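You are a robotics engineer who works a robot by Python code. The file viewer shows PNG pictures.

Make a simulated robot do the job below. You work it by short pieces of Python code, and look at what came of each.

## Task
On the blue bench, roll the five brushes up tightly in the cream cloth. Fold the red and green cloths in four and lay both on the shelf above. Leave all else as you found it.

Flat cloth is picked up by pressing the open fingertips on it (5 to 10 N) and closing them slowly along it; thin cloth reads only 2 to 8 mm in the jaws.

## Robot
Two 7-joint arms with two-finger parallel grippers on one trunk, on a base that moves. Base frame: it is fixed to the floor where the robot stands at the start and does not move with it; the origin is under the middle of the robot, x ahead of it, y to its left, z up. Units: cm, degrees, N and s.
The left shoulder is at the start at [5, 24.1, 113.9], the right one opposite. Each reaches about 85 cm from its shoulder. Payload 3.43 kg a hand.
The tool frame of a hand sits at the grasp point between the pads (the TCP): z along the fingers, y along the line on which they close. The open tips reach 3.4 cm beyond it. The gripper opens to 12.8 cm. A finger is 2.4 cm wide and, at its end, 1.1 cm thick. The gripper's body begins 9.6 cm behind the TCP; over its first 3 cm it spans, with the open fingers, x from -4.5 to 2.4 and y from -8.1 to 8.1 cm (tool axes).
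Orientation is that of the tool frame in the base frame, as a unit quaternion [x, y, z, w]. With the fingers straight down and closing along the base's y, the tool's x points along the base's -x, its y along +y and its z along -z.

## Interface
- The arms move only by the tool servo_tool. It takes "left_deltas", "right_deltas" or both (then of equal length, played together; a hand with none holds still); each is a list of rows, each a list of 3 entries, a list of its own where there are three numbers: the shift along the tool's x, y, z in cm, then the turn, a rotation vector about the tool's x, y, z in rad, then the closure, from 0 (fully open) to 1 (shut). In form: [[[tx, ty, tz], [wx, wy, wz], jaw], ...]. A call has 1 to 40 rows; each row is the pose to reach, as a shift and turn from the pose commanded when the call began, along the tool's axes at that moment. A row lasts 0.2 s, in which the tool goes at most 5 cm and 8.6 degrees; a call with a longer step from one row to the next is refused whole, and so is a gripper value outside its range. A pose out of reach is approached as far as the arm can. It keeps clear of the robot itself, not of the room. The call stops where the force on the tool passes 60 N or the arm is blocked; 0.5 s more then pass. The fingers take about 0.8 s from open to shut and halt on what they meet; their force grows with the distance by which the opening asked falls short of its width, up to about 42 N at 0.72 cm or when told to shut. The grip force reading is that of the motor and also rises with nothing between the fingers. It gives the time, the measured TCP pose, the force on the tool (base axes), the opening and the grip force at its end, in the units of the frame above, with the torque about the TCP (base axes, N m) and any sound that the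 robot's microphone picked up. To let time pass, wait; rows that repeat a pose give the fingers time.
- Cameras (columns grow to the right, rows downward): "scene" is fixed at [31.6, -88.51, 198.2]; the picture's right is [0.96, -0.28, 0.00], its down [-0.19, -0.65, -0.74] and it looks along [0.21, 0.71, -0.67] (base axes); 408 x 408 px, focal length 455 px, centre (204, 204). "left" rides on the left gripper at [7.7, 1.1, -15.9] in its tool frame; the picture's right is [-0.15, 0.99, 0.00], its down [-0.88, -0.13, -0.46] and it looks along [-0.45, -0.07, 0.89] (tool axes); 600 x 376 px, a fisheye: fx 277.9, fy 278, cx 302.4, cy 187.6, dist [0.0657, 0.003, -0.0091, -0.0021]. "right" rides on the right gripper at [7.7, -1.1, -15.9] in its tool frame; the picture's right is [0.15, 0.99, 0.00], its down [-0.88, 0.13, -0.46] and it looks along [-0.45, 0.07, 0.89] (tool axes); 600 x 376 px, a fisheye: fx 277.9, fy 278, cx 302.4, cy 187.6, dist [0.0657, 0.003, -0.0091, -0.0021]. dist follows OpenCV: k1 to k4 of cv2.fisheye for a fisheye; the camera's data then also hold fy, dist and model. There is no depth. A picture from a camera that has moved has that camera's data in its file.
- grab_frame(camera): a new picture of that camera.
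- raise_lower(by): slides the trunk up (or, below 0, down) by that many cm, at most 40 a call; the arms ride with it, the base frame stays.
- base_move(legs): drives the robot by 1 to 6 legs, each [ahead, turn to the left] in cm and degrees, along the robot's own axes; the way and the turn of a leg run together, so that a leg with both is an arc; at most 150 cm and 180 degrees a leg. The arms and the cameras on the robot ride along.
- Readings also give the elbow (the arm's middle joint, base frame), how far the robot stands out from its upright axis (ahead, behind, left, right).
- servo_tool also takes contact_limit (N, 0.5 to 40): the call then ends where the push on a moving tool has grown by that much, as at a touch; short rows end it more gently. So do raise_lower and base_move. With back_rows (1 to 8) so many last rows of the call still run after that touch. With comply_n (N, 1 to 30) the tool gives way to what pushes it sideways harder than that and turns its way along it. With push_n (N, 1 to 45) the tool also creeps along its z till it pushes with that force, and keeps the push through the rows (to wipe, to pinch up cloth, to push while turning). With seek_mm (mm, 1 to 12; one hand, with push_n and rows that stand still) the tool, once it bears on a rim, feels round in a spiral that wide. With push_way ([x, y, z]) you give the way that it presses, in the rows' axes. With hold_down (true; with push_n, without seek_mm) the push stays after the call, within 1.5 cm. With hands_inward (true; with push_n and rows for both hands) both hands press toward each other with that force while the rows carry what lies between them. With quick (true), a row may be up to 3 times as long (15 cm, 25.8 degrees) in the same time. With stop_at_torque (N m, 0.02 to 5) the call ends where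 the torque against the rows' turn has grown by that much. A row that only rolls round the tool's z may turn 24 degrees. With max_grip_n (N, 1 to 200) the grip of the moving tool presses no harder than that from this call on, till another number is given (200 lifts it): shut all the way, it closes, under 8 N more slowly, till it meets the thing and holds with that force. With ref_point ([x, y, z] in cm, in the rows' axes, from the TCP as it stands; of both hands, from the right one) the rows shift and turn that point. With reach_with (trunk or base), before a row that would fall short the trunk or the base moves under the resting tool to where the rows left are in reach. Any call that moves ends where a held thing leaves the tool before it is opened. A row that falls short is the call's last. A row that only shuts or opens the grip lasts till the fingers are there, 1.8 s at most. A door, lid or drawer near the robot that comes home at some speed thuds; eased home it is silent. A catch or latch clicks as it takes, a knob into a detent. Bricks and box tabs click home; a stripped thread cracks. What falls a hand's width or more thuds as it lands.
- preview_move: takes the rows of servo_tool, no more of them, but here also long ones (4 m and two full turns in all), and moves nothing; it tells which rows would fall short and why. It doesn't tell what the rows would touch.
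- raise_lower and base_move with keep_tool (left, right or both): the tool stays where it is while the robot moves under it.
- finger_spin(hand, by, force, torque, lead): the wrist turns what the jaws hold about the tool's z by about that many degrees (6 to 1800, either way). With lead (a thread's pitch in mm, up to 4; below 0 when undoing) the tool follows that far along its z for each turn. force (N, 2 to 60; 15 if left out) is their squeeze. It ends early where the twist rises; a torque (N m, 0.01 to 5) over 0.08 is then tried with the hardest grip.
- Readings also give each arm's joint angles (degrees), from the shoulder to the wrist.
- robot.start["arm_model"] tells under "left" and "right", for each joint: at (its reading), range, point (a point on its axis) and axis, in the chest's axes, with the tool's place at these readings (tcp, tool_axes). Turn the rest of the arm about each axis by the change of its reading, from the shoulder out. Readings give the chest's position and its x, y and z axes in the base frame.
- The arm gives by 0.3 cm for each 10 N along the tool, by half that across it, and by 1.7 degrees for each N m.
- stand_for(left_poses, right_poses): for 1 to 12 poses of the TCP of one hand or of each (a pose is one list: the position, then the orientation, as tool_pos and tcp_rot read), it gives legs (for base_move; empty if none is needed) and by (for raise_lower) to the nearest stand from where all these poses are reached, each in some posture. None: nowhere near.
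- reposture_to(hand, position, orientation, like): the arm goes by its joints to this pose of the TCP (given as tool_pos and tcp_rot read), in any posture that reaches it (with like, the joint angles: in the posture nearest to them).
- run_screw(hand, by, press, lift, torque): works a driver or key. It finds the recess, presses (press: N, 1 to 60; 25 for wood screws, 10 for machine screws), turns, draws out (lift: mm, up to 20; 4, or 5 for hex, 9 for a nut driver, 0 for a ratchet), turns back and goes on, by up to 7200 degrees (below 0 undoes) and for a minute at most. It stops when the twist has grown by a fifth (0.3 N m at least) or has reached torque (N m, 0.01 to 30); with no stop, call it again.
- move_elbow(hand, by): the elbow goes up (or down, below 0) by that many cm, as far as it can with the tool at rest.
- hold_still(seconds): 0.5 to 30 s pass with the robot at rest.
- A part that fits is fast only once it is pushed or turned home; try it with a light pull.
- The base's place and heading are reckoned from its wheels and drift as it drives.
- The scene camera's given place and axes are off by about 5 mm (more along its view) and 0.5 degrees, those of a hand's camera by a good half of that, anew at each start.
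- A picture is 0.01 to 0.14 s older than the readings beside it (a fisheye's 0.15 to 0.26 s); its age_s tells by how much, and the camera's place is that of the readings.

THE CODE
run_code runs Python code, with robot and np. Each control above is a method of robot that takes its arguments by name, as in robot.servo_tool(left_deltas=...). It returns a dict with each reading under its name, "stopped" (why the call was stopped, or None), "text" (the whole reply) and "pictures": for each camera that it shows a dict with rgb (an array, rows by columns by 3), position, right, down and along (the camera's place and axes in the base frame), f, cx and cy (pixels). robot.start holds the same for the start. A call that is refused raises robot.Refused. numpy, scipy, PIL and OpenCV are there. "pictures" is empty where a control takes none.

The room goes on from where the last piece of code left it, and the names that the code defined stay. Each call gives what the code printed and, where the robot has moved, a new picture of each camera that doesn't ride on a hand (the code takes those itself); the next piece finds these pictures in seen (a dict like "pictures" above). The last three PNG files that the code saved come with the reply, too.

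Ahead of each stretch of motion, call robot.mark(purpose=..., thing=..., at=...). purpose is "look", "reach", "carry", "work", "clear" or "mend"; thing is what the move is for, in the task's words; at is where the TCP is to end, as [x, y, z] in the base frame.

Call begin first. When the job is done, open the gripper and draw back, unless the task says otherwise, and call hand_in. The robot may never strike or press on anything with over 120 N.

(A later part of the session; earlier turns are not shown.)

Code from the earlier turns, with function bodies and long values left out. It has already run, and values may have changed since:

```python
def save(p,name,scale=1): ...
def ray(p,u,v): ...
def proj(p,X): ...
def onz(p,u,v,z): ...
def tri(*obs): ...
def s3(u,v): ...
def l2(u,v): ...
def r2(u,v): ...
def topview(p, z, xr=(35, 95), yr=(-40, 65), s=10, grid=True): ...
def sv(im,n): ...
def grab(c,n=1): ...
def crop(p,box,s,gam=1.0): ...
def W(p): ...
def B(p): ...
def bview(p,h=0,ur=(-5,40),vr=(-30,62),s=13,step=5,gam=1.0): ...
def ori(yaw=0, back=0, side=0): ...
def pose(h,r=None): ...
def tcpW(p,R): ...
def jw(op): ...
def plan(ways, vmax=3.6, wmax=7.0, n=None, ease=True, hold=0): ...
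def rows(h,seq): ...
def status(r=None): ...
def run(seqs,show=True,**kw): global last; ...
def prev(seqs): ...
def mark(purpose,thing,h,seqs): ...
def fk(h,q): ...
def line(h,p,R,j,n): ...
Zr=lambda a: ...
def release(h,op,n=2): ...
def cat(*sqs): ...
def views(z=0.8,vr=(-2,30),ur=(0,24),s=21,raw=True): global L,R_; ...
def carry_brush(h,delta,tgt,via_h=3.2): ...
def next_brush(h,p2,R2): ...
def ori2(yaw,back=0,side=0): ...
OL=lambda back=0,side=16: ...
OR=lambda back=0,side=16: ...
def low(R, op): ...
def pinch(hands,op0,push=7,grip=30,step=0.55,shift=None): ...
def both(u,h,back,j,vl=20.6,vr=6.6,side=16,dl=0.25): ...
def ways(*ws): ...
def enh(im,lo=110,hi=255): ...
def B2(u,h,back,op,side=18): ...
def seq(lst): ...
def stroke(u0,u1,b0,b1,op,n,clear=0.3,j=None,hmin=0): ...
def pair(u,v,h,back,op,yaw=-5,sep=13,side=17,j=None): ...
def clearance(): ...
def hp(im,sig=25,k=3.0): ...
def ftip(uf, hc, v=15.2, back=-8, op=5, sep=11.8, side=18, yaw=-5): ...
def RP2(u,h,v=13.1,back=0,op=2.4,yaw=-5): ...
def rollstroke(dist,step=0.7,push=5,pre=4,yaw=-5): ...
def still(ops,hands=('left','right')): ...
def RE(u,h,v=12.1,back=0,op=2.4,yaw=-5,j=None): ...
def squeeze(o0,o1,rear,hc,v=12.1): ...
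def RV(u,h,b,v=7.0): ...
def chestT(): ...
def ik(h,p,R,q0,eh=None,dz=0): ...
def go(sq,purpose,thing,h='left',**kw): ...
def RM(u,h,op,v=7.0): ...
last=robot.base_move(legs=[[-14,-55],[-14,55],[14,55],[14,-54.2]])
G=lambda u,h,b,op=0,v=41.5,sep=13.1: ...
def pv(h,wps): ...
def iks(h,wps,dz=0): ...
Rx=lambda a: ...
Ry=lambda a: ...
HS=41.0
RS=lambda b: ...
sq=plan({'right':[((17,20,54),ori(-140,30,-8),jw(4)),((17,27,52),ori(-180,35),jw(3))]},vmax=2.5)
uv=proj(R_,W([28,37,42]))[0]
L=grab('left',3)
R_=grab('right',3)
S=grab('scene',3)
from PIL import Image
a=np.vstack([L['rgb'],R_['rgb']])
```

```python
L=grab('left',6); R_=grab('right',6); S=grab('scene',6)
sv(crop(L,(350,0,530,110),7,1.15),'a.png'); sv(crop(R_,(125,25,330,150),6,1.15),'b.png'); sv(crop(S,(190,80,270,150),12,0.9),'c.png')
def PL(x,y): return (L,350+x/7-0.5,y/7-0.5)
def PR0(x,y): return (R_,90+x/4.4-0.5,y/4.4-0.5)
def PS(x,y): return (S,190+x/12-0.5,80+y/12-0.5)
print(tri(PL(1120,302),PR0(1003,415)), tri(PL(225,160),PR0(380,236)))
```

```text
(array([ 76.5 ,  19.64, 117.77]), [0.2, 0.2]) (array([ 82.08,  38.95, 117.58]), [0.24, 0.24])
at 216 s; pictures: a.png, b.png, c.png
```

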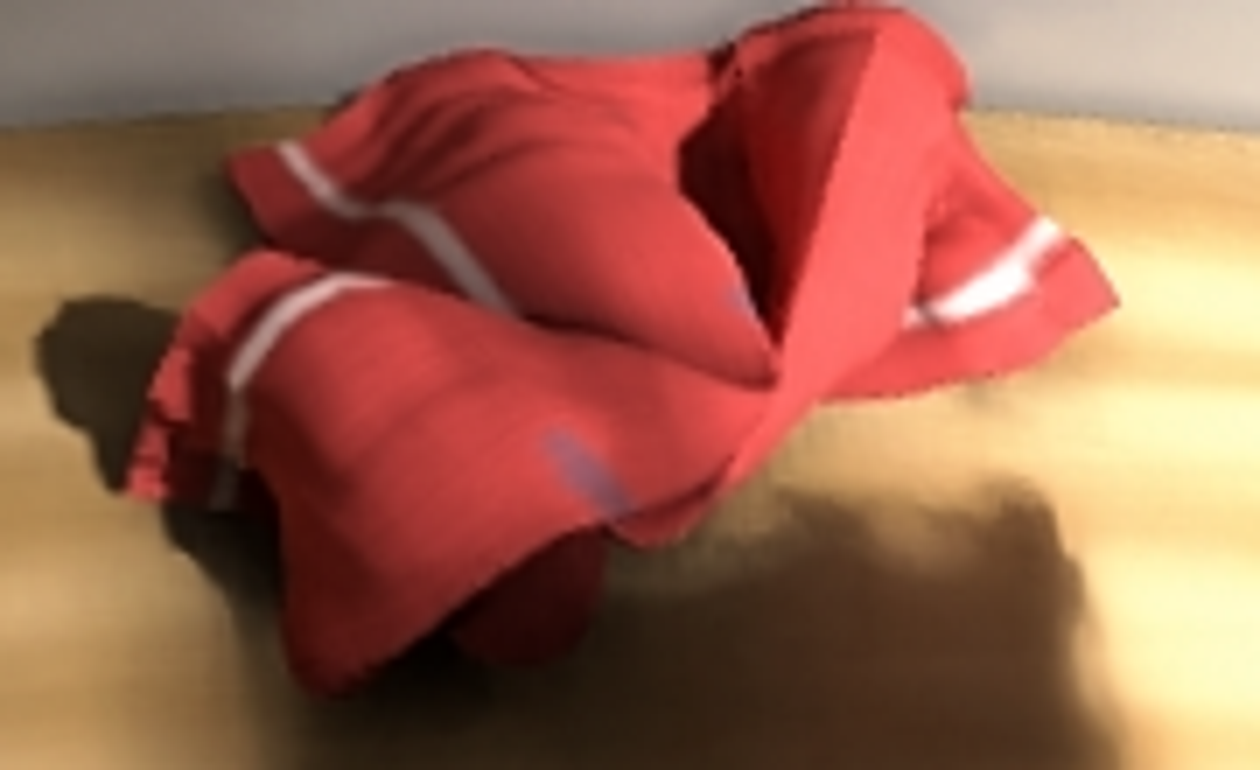

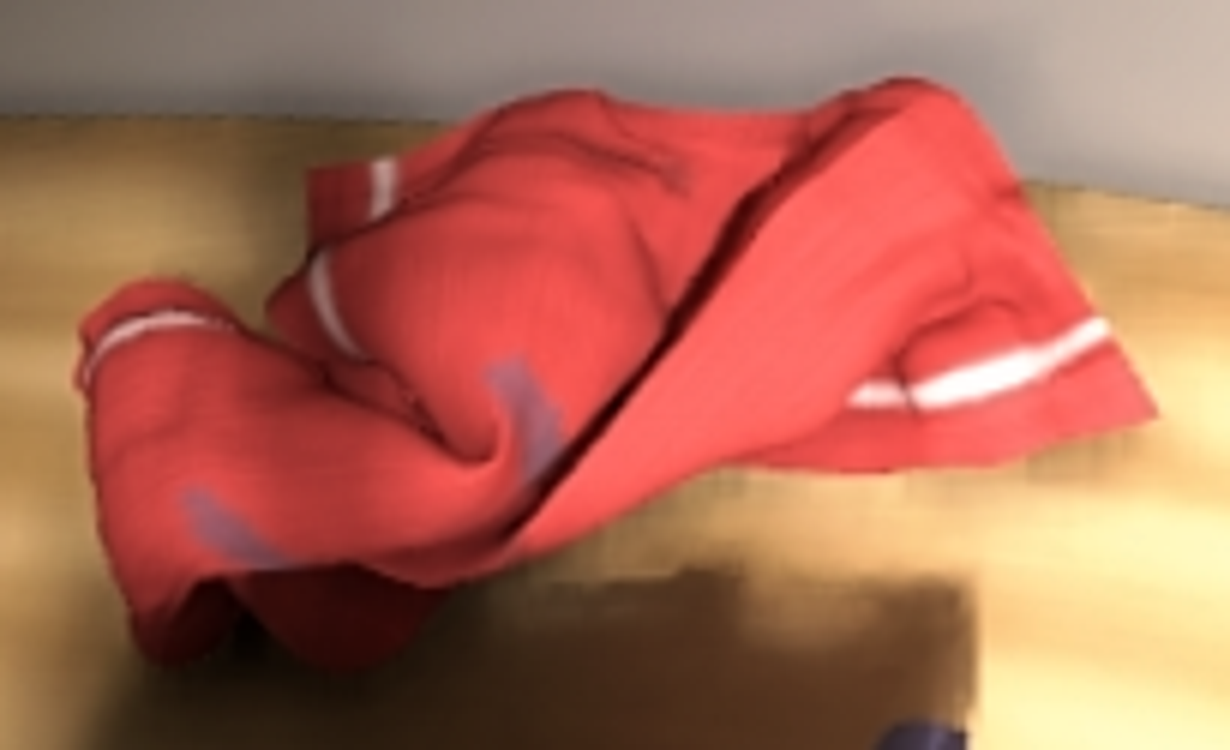

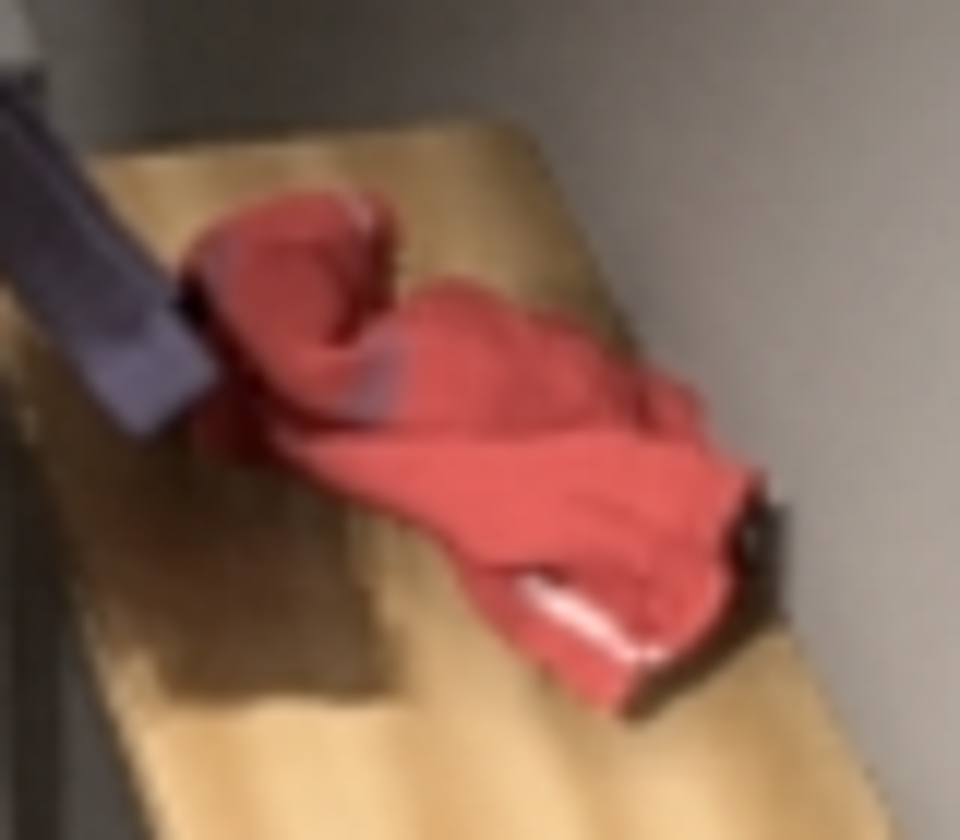

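```python
def PL(x,y): return (L,350+x/7-0.5,y/7-0.5)
def PR(x,y): return (R_,125+x/6-0.5,25+y/6-0.5)
def PS(x,y): return (S,190+x/12-0.5,80+y/12-0.5)
def T(n,*o):
    X,e=tri(*o); print(n,B(X).round(1),e)
T('C1',PL(1120,302),PR(1158,415)); T('C1s',PL(1120,302),PR(1158,415),PS(625,715))
T('C2',PL(225,160),PR(308,172))
T('stripeC2',PL(287,145),PR(385,160))
T('stripeC1',PL(1050,222),PR(1105,322))
T('hump wall',PL(865,8),PR(915,80))
T('hump2',PL(490,52),PR(580,93))
T('stain1',PL(550,435),PR(192,495))
T('valley',PL(775,385),PR(485,460))
T('frontleft',PL(325,692),PR(165,665))
T('frontmid',PL(530,662),PR(345,668))
T('left hump edge',PL(265,252),PR(160,280))
T('stripe top left',PL(340,282),PR(170,320))
T('stripe C1 vanish',PL(910,318),PR(850,397))
T('edge C1',PL(830,400),PR(760,465))
T('edge bump',PL(1030,365),PR(1000,462))
T('kink',PL(955,115),PR(1020,180))
for n,p in [('C3',PL(130,495)),('shadow',PL(35,350))]:
    for h in (41,43,45): print(n,h,B(onz(p[0],p[1],p[2],W(np.array([0,0,h]))[2])).round(1))
print(B(L['position']),B(R_['position']))
sv(np.vstack([bview(L,41.5,vr=(18,56),ur=(16,38),s=28,step=2),bview(R_,41.5,vr=(18,56),ur=(16,38),s=28,step=2)]),'c.png')
```

```text
C1 [29.  25.6 40.7] [0.19, 0.19]
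C1s [28.3 26.  41.6] [0.49, 0.42, 0.46]
C2 [33.  45.3 40.5] [0.25, 0.25]
stripeC2 [33.7 43.7 40.1] [0.23, 0.23]
stripeC1 [30.8 26.9 41.1] [0.18, 0.18]
hump wall [34.4 31.5 43.6] [0.14, 0.14]
hump2 [35.1 39.1 41.2] [0.22, 0.22]
stain1 [23.  43.  45.5] [0.23, 0.23]
valley [24.4 37.9 44.6] [0.17, 0.17]
frontleft [21.4 45.9 39.6] [0.27, 0.27]
frontmid [21.7 41.7 39.6] [0.22, 0.22]
left hump edge [28.3 46.2 43.6] [0.23, 0.23]
stripe top left [27.1 45.3 44.3] [0.23, 0.23]
stripe C1 vanish [28.1 31.9 41.3] [0.15, 0.15]
edge C1 [26.9 33.7 40. ] [0.17, 0.17]
edge bump [27.4 28.7 40.6] [0.16, 0.16]
kink [33.1 29.1 42.1] [0.04, 0.04]
C3 41 [25.4 49.  41. ]
C3 43 [24.2 49.5 43. ]
C3 45 [23.1 50.  45. ]
shadow 41 [28.8 50.1 41. ]
shadow 43 [27.4 50.6 43. ]
shadow 45 [26. 51. 45.]
[ 7.17 56.94 72.22] [12.42 28.3  72.29]
at 216 s; pictures: c.png
```

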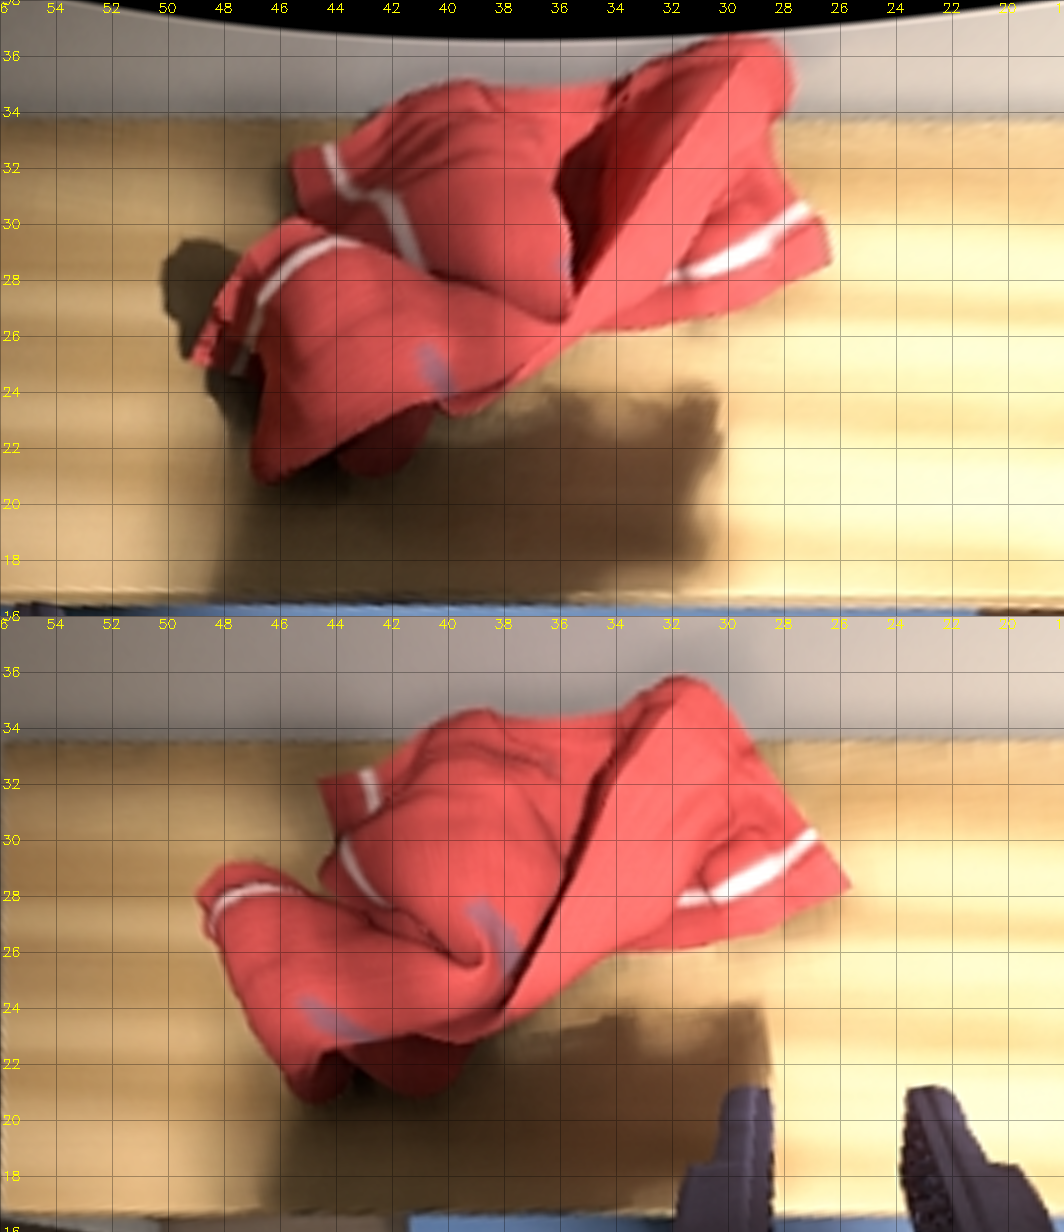

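```python
RL=Zr(-20)*ori(180,30); RR=Zr(10)*ori(-180,32)
pl=np.array([31.5,42.9,41.8]); pr=np.array([30.2,28.6,41.8])
def pv2(lst):
    sq=seq(lst); r=robot.preview_move(**{k+'_deltas':rows(k,s) for k,s in sq.items()}); return r['text']
def HP(l,Rl,r,Rr,op): return {'left':(np.array(l,float),Rl,jw(op)),'right':(np.array(r,float),Rr,jw(op))}
print(pv2([HP(pl+[-2.5,1,6],RL,pr+[-2.5,-0.5,6],RR,3),HP(pl,RL,pr,RR,3)]))
```

```text
every row is in reach
at 216 s; pictures: scene
```

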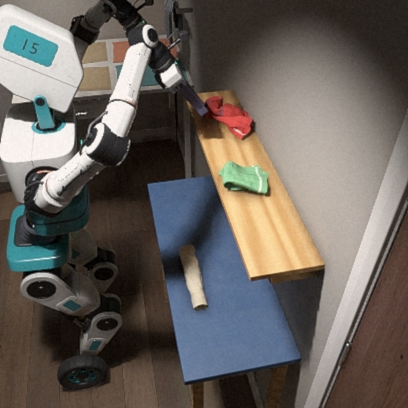

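```python
sq=plan(ways(HP([24,47.5,50.8],Zr(-16)*ori(180,31),[24,27.6,49.5],Zr(7)*ori(-180,33),3.1),HP(pl+[-2.6,0.9,6.4],RL,pr+[-2.6,-0.5,4.8],RR,3.2)))
go(sq,'reach','red cloth')
L=grab('left',4); R_=grab('right',4)
sv(crop(L,(170,20,470,220),4,1.1),'a.png'); sv(crop(R_,(130,20,430,220),4,1.1),'b.png')
sv(np.vstack([bview(L,41.5,vr=(18,56),ur=(16,38),s=28,step=2),bview(R_,41.5,vr=(18,56),ur=(16,38),s=28,step=2)]),'c.png')
```

```text
rows 9 wall 1.5
t 218.6 stopped None chest [13.55, 37.27, 114.1] []
  left tip [28.91 43.85 48.25] z [ 0.47 -0.17 -0.87] F [0.3, -0.4, 0.2] op 3.11 g 0.0 elb [-5. 62. 55.] q [126   3 -87  34 -80  93  15]
  right tip [27.63 28.12 46.64] z [ 0.53  0.1  -0.84] F [-0.7, 0.2, -1.5] op 3.29 g 0.1 elb [-6.  7. 55.] q [126  16 -90  57 -83  90  33]
at 219 s; pictures: scene, a.png, b.png, c.png
```

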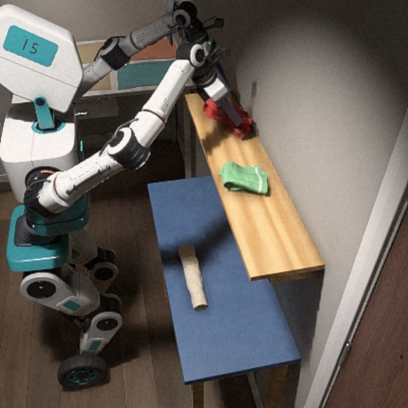

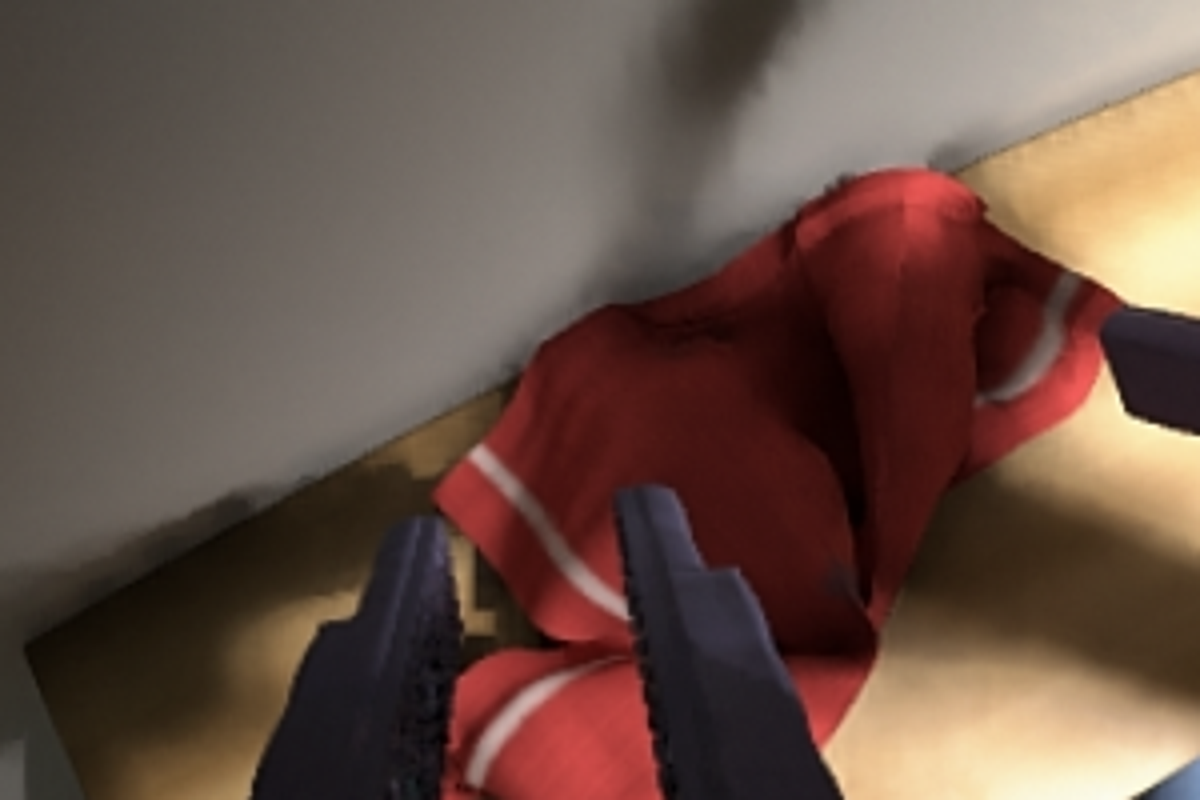

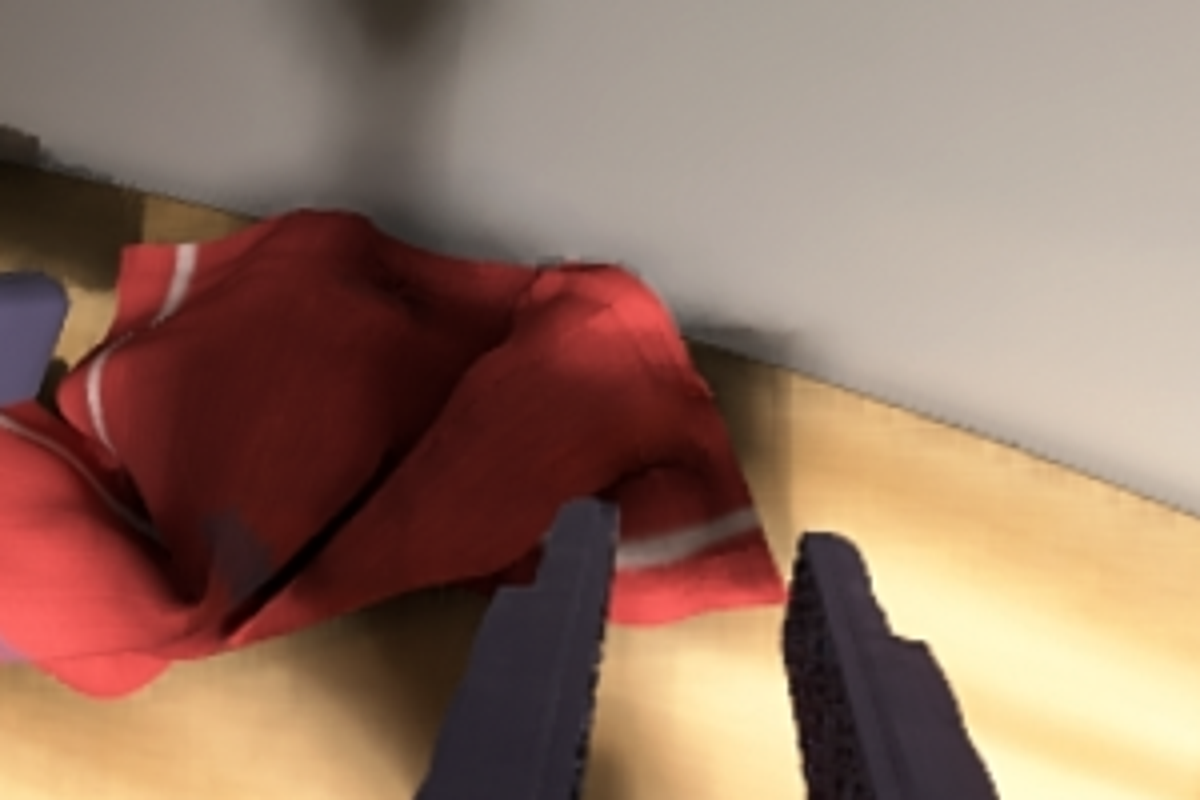

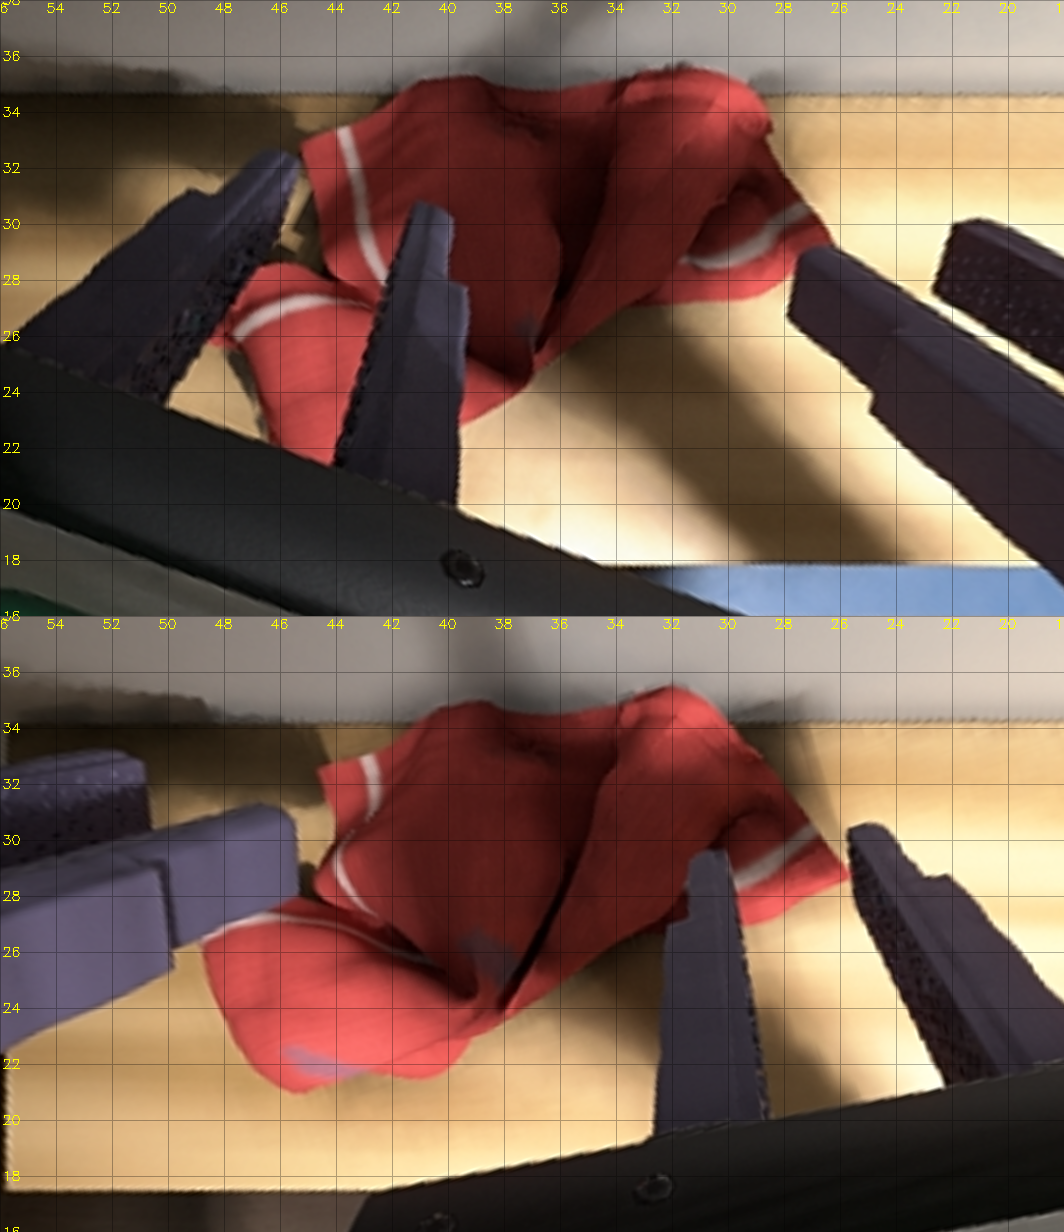

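```python
pl=np.array([31.6,42.1,HS+low(RL,3.1)+0.35]); pr=np.array([30.2,28.45,HS+low(RR,3.1)+0.35])
sq=plan(ways(HP(pl+[-0.5,0.5,2.8],RL,pr+[-0.8,-0.5,1.9],RR,3.1),HP(pl,RL,pr,RR,3.1)),vmax=2.2)
r=go(sq,'reach','red cloth')
if r and not r['stopped']:
    robot.mark(purpose='work',thing='red cloth',at=[round(float(x),1) for x in tcpW(pl,RL)])
    pinch(['left','right'],3.1,push=6)
L=grab('left',3); R_=grab('right',3)
sv(np.vstack([crop(L,(150,40,480,260),3.4,0.9),crop(R_,(120,40,450,260),3.4,0.9)]),'a.png')
```

```text
rows 6 wall 2.0
t 220.3 stopped None chest [13.56, 37.26, 114.1] []
  left tip [31.65 42.12 42.03] z [ 0.47 -0.17 -0.87] F [-0.5, -1.2, 1.2] op 3.11 g 0.1 elb [-3. 63. 52.] q [120   4 -88  39 -82  86  18]
  right tip [30.13 28.38 41.93] z [ 0.52  0.09 -0.85] F [-0.9, 0.5, 0.0] op 3.01 g 0.1 elb [-4.  7. 53.] q [122  16 -92  59 -86  85  33]
rows 8 wall 7.8
t 224.3 stopped None chest [13.44, 37.28, 114.11] []
  left tip [31.59 42.12 40.8 ] z [ 0.47 -0.17 -0.86] F [-0.6, 0.8, 5.6] op 0.17 g 25.8 elb [-3. 63. 52.] q [118   6 -89  43 -83  84  20]
  right tip [30.16 28.37 40.75] z [ 0.53  0.09 -0.85] F [-0.8, -0.1, 5.7] op 0.0 g 32.9 elb [-4.  7. 52.] q [121  17 -92  61 -86  84  35]
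at 224 s; pictures: scene, a.png
```

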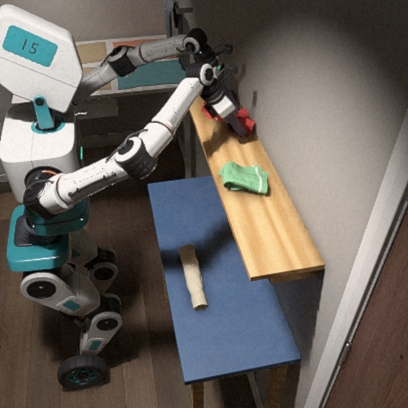

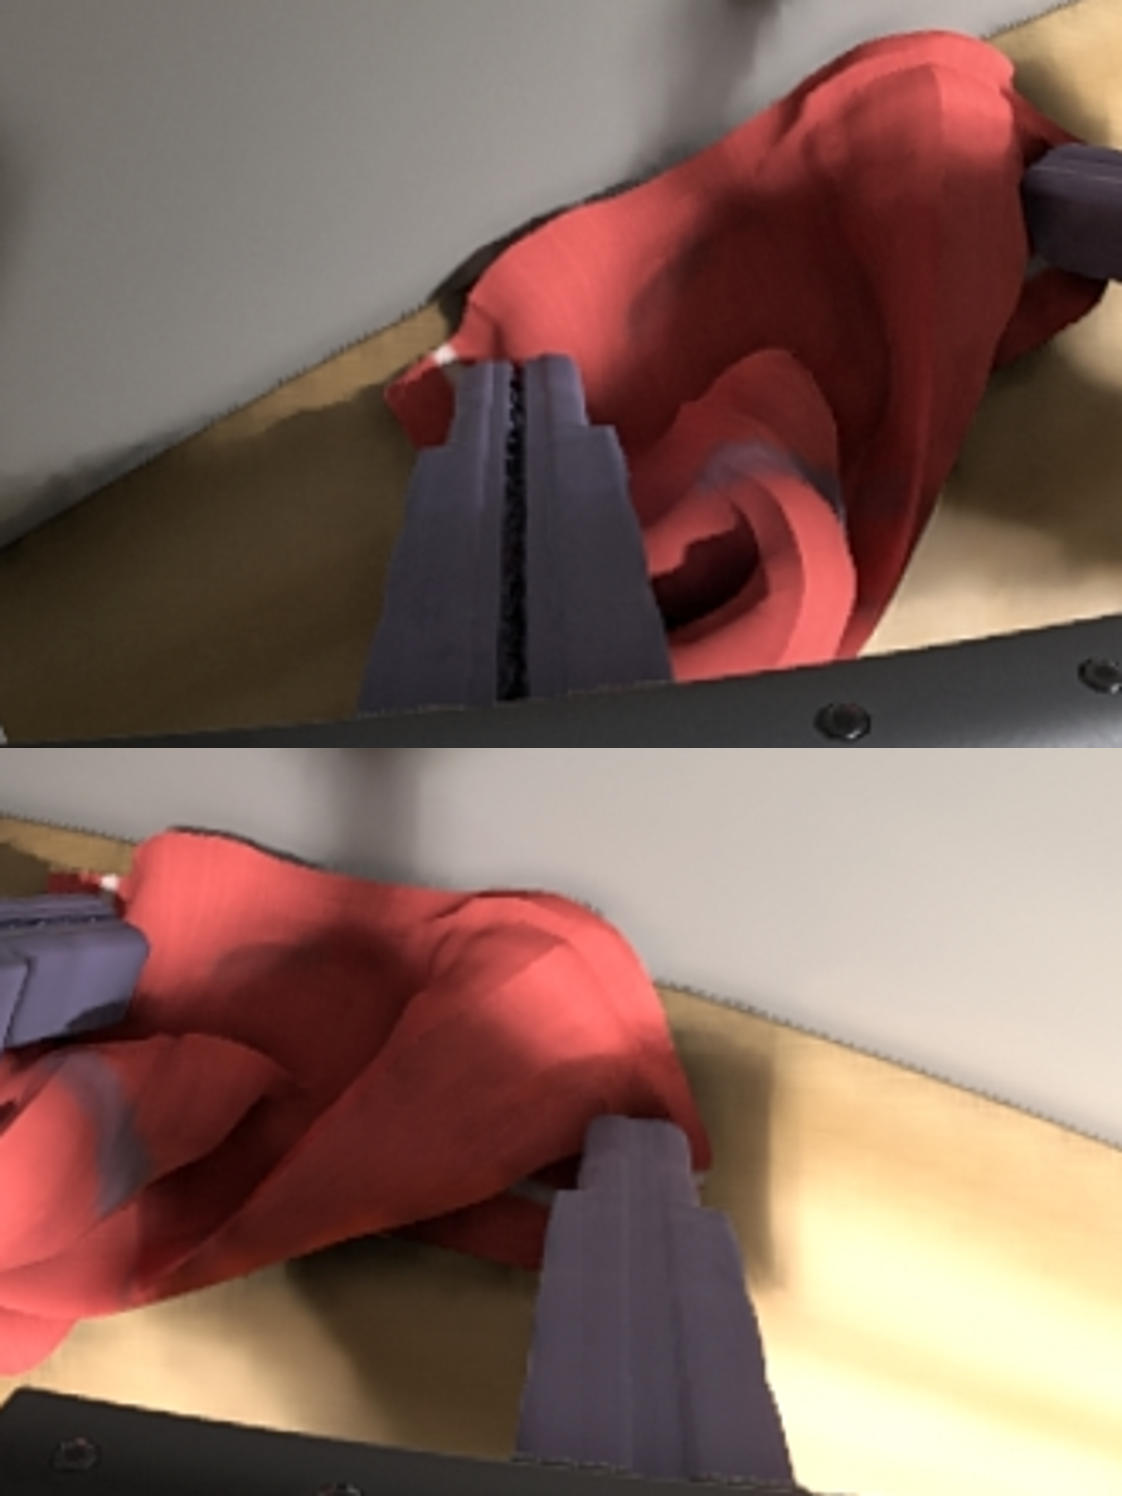

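```python
L=grab('left',6); R_=grab('right',6); S=grab('scene',6)
sv(crop(L,(410,50,540,170),8,0.7),'a.png'); sv(crop(R_,(230,90,380,220),7,0.7),'b.png'); sv(crop(S,(205,85,270,150),14,0.8),'c.png')
print(last['text'])
```

```text
t: 224.3
left_tool_pos: [78.85, 36.64, 120.79]
left_tcp_rot: [0.943, -0.205, 0.254, 0.056]
left_wrist_force: [-0.6, 0.8, 5.6]
left_mean force: [-0.77, -0.22, 3.56]
left_torque: [-0.1, -0.1, -0.18]
left_opening: 0.17
left_grip_force: 25.8
left_joint angles: [118.4, 5.7, -88.9, 43.2, -82.9, 84.5, 19.6]
left_elbow: [47.7, 59.9, 128.9]
right_tool_pos: [76.1, 22.17, 120.68]
right_tcp_rot: [0.96, 0.045, 0.277, -0.011]
right_wrist_force: [-0.8, -0.1, 5.7]
right_mean force: [-0.2, 0.63, 3.67]
right_torque: [0.07, 0.05, 0.16]
right_opening: 0.0
right_grip_force: 32.9
right_joint angles: [120.7, 17.4, -91.8, 60.9, -86.2, 84.2, 34.9]
right_elbow: [42.0, 3.5, 129.5]
left joints allow a turn about the tool's z of: [190.0, -150.0]
right joints allow a turn about the tool's z of: [140.0, -200.0]
trunk travel left (down, up): [-31.3, 8.8]
robot x, y, heading: [13.24, 37.46, -4.8]
stands out: [68.0, 28.0, 32.0, 38.0]
chest position: [13.44, 37.28, 114.11]
chest axes: [[0.997, -0.0777, 0.0013], [0.0777, 0.997, -0.0001], [-0.0013, 0.0002, 1.0]]
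at 224 s; pictures: a.png, b.png, c.png
```

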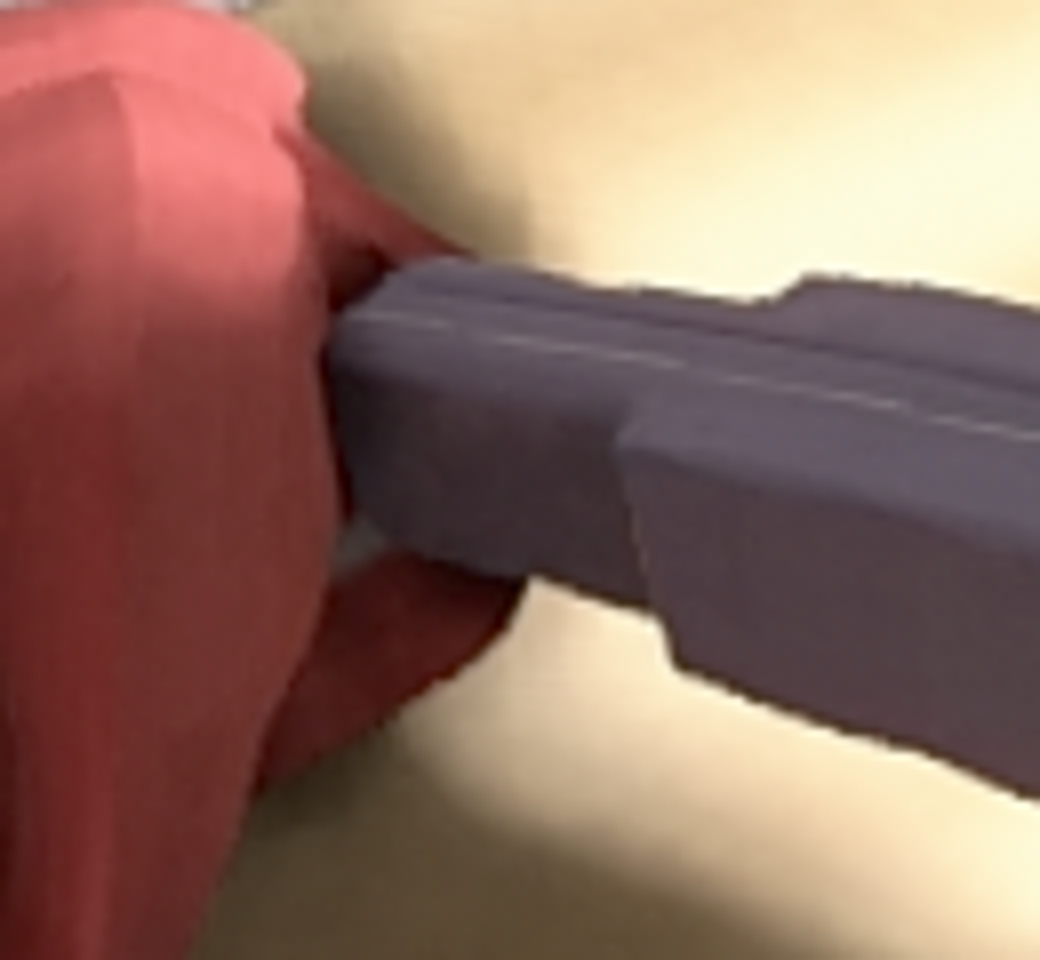

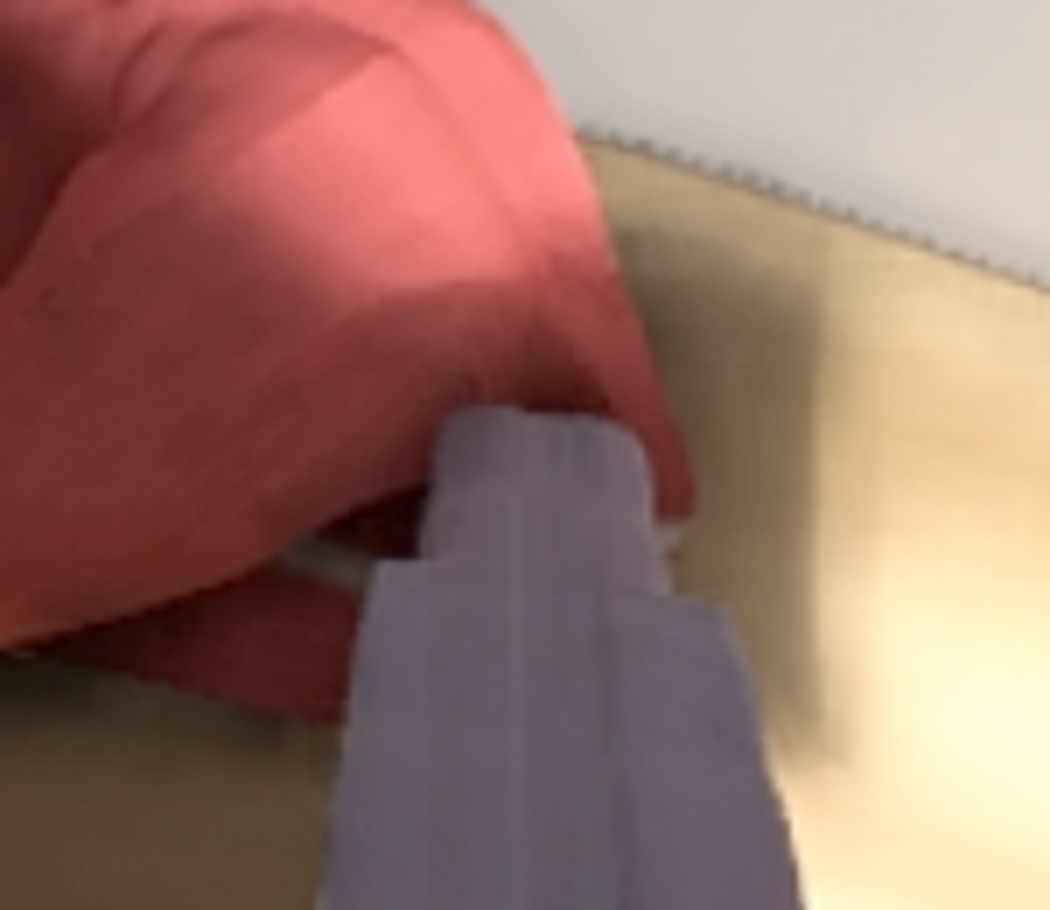

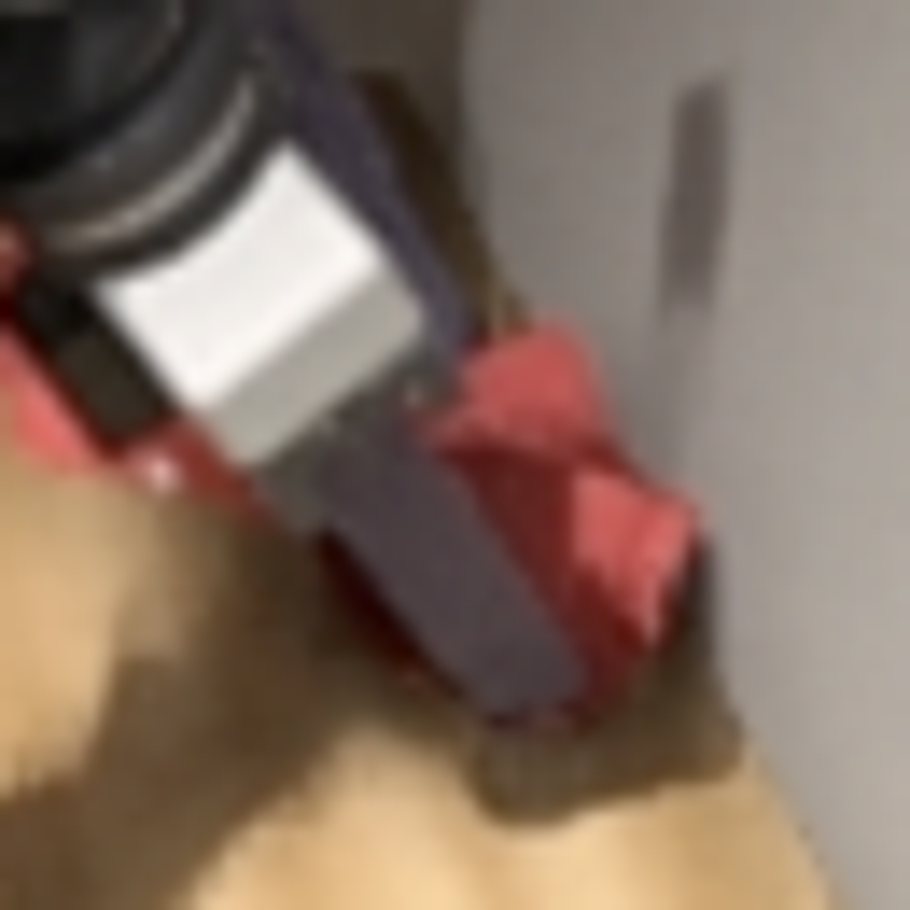

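```python
HS=40.2
p,R=pose('right')
sq={'right':[(p+[0,0,1.0],R,1.0),(p+[-0.3,0.2,1.9],R,jw(1.5)),(p+[-0.4,0.3,2.2],R,jw(3.4)),(p+[-0.4,0.3,2.2],R,jw(3.4))]}
go(sq,'mend','red cloth',h='right')
R_=grab('right',4); L=grab('left',4)
sv(crop(R_,(200,70,400,230),5.5,0.7),'a.png')
sv(np.vstack([bview(L,40.6,vr=(22,38),ur=(22,36),s=45,step=1,gam=0.7),bview(R_,40.6,vr=(22,38),ur=(22,36),s=45,step=1,gam=0.7)]),'c.png')
```

```text
rows 4 wall 3.4
t 225.8 stopped None chest [13.49, 37.28, 114.1] []
  left tip [31.6  42.11 40.8 ] z [ 0.47 -0.18 -0.86] F [-1.8, 1.1, 6.0] op 0.17 g 25.8 elb [-3. 63. 52.] q [118   6 -89  43 -83  84  20]
  right tip [29.79 28.68 42.51] z [ 0.52  0.09 -0.85] F [-0.2, 0.9, -1.2] op 3.39 g 0.0 elb [-4.  8. 53.] q [122  16 -91  58 -85  86  34]
at 226 s; pictures: scene, a.png, c.png
```

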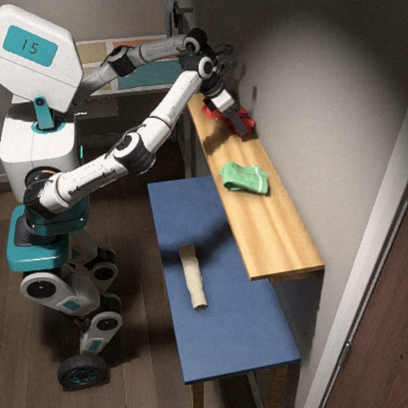

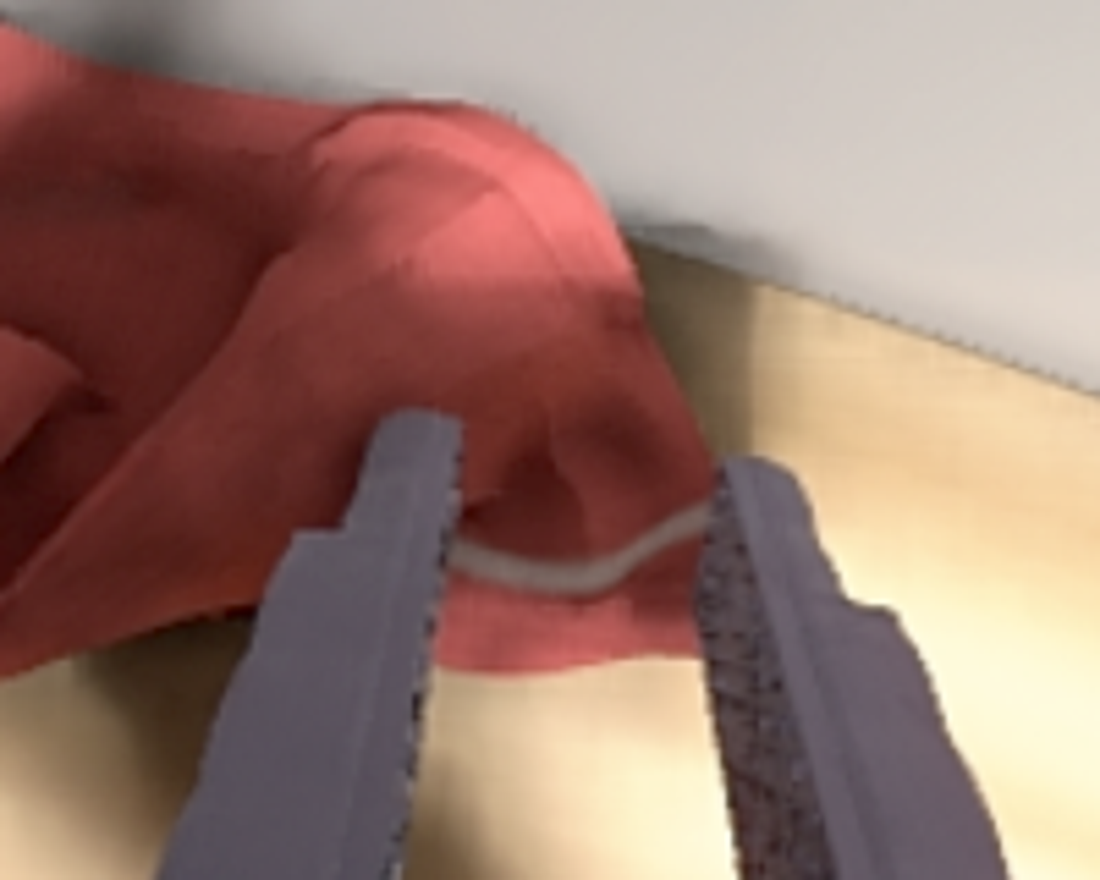

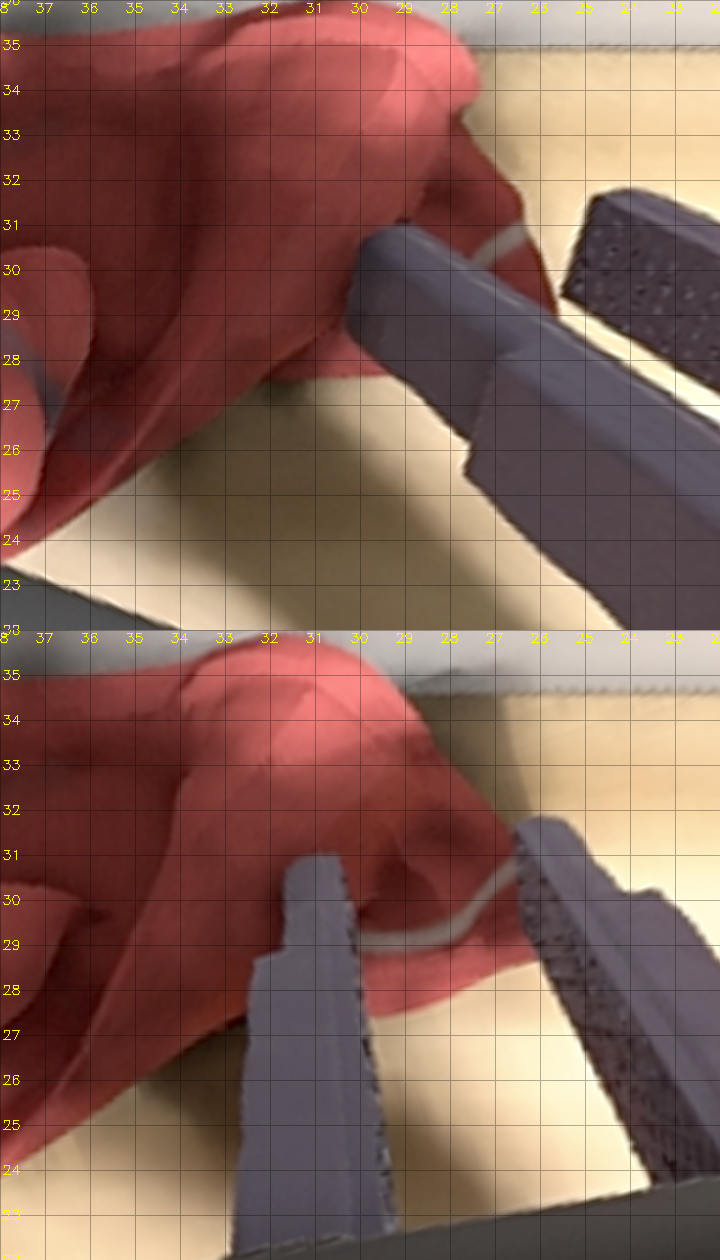

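```python
pr=np.array([30.25,28.7,HS+low(RR,3.3)+0.05])
sq={'right':[(pr+[-0.2,-0.1,0.8],RR,jw(3.3)),(pr+[0,0,0.2],RR,jw(3.3)),(pr,RR,jw(3.3))]}
r=go(sq,'mend','red cloth',h='right')
robot.mark(purpose='work',thing='red cloth',at=[round(float(x),1) for x in tcpW(pr,RR)])
r=pinch(['right'],3.3,push=7)
R_=grab('right',4)
sv(crop(R_,(200,70,400,230),5.5,0.7),'a.png')
```

```text
rows 3 wall 3.3
t 227.1 stopped None chest [13.49, 37.28, 114.1] []
  left tip [31.6  42.11 40.8 ] z [ 0.47 -0.18 -0.86] F [-1.3, 0.8, 6.0] op 0.17 g 25.3 elb [-3. 63. 52.] q [118   6 -89  43 -83  84  20]
  right tip [30.22 28.7  40.91] z [ 0.52  0.09 -0.85] F [-0.7, 0.4, 0.1] op 3.29 g 0.0 elb [-4.  7. 52.] q [121  17 -92  60 -86  84  34]
rows 9 wall 10.0
t 230.9 stopped None chest [13.44, 37.29, 114.11] []
  left tip [31.59 42.11 40.8 ] z [ 0.47 -0.18 -0.86] F [-0.3, 0.5, 5.4] op 0.17 g 25.8 elb [-3. 63. 52.] q [118   6 -89  43 -83  84  20]
  right tip [30.22 28.71 40.75] z [ 0.53  0.09 -0.84] F [0.2, 0.5, 7.3] op 0.24 g 26.4 elb [-4.  7. 52.] q [120  17 -92  61 -86  84  35]
at 231 s; pictures: scene, a.png
```

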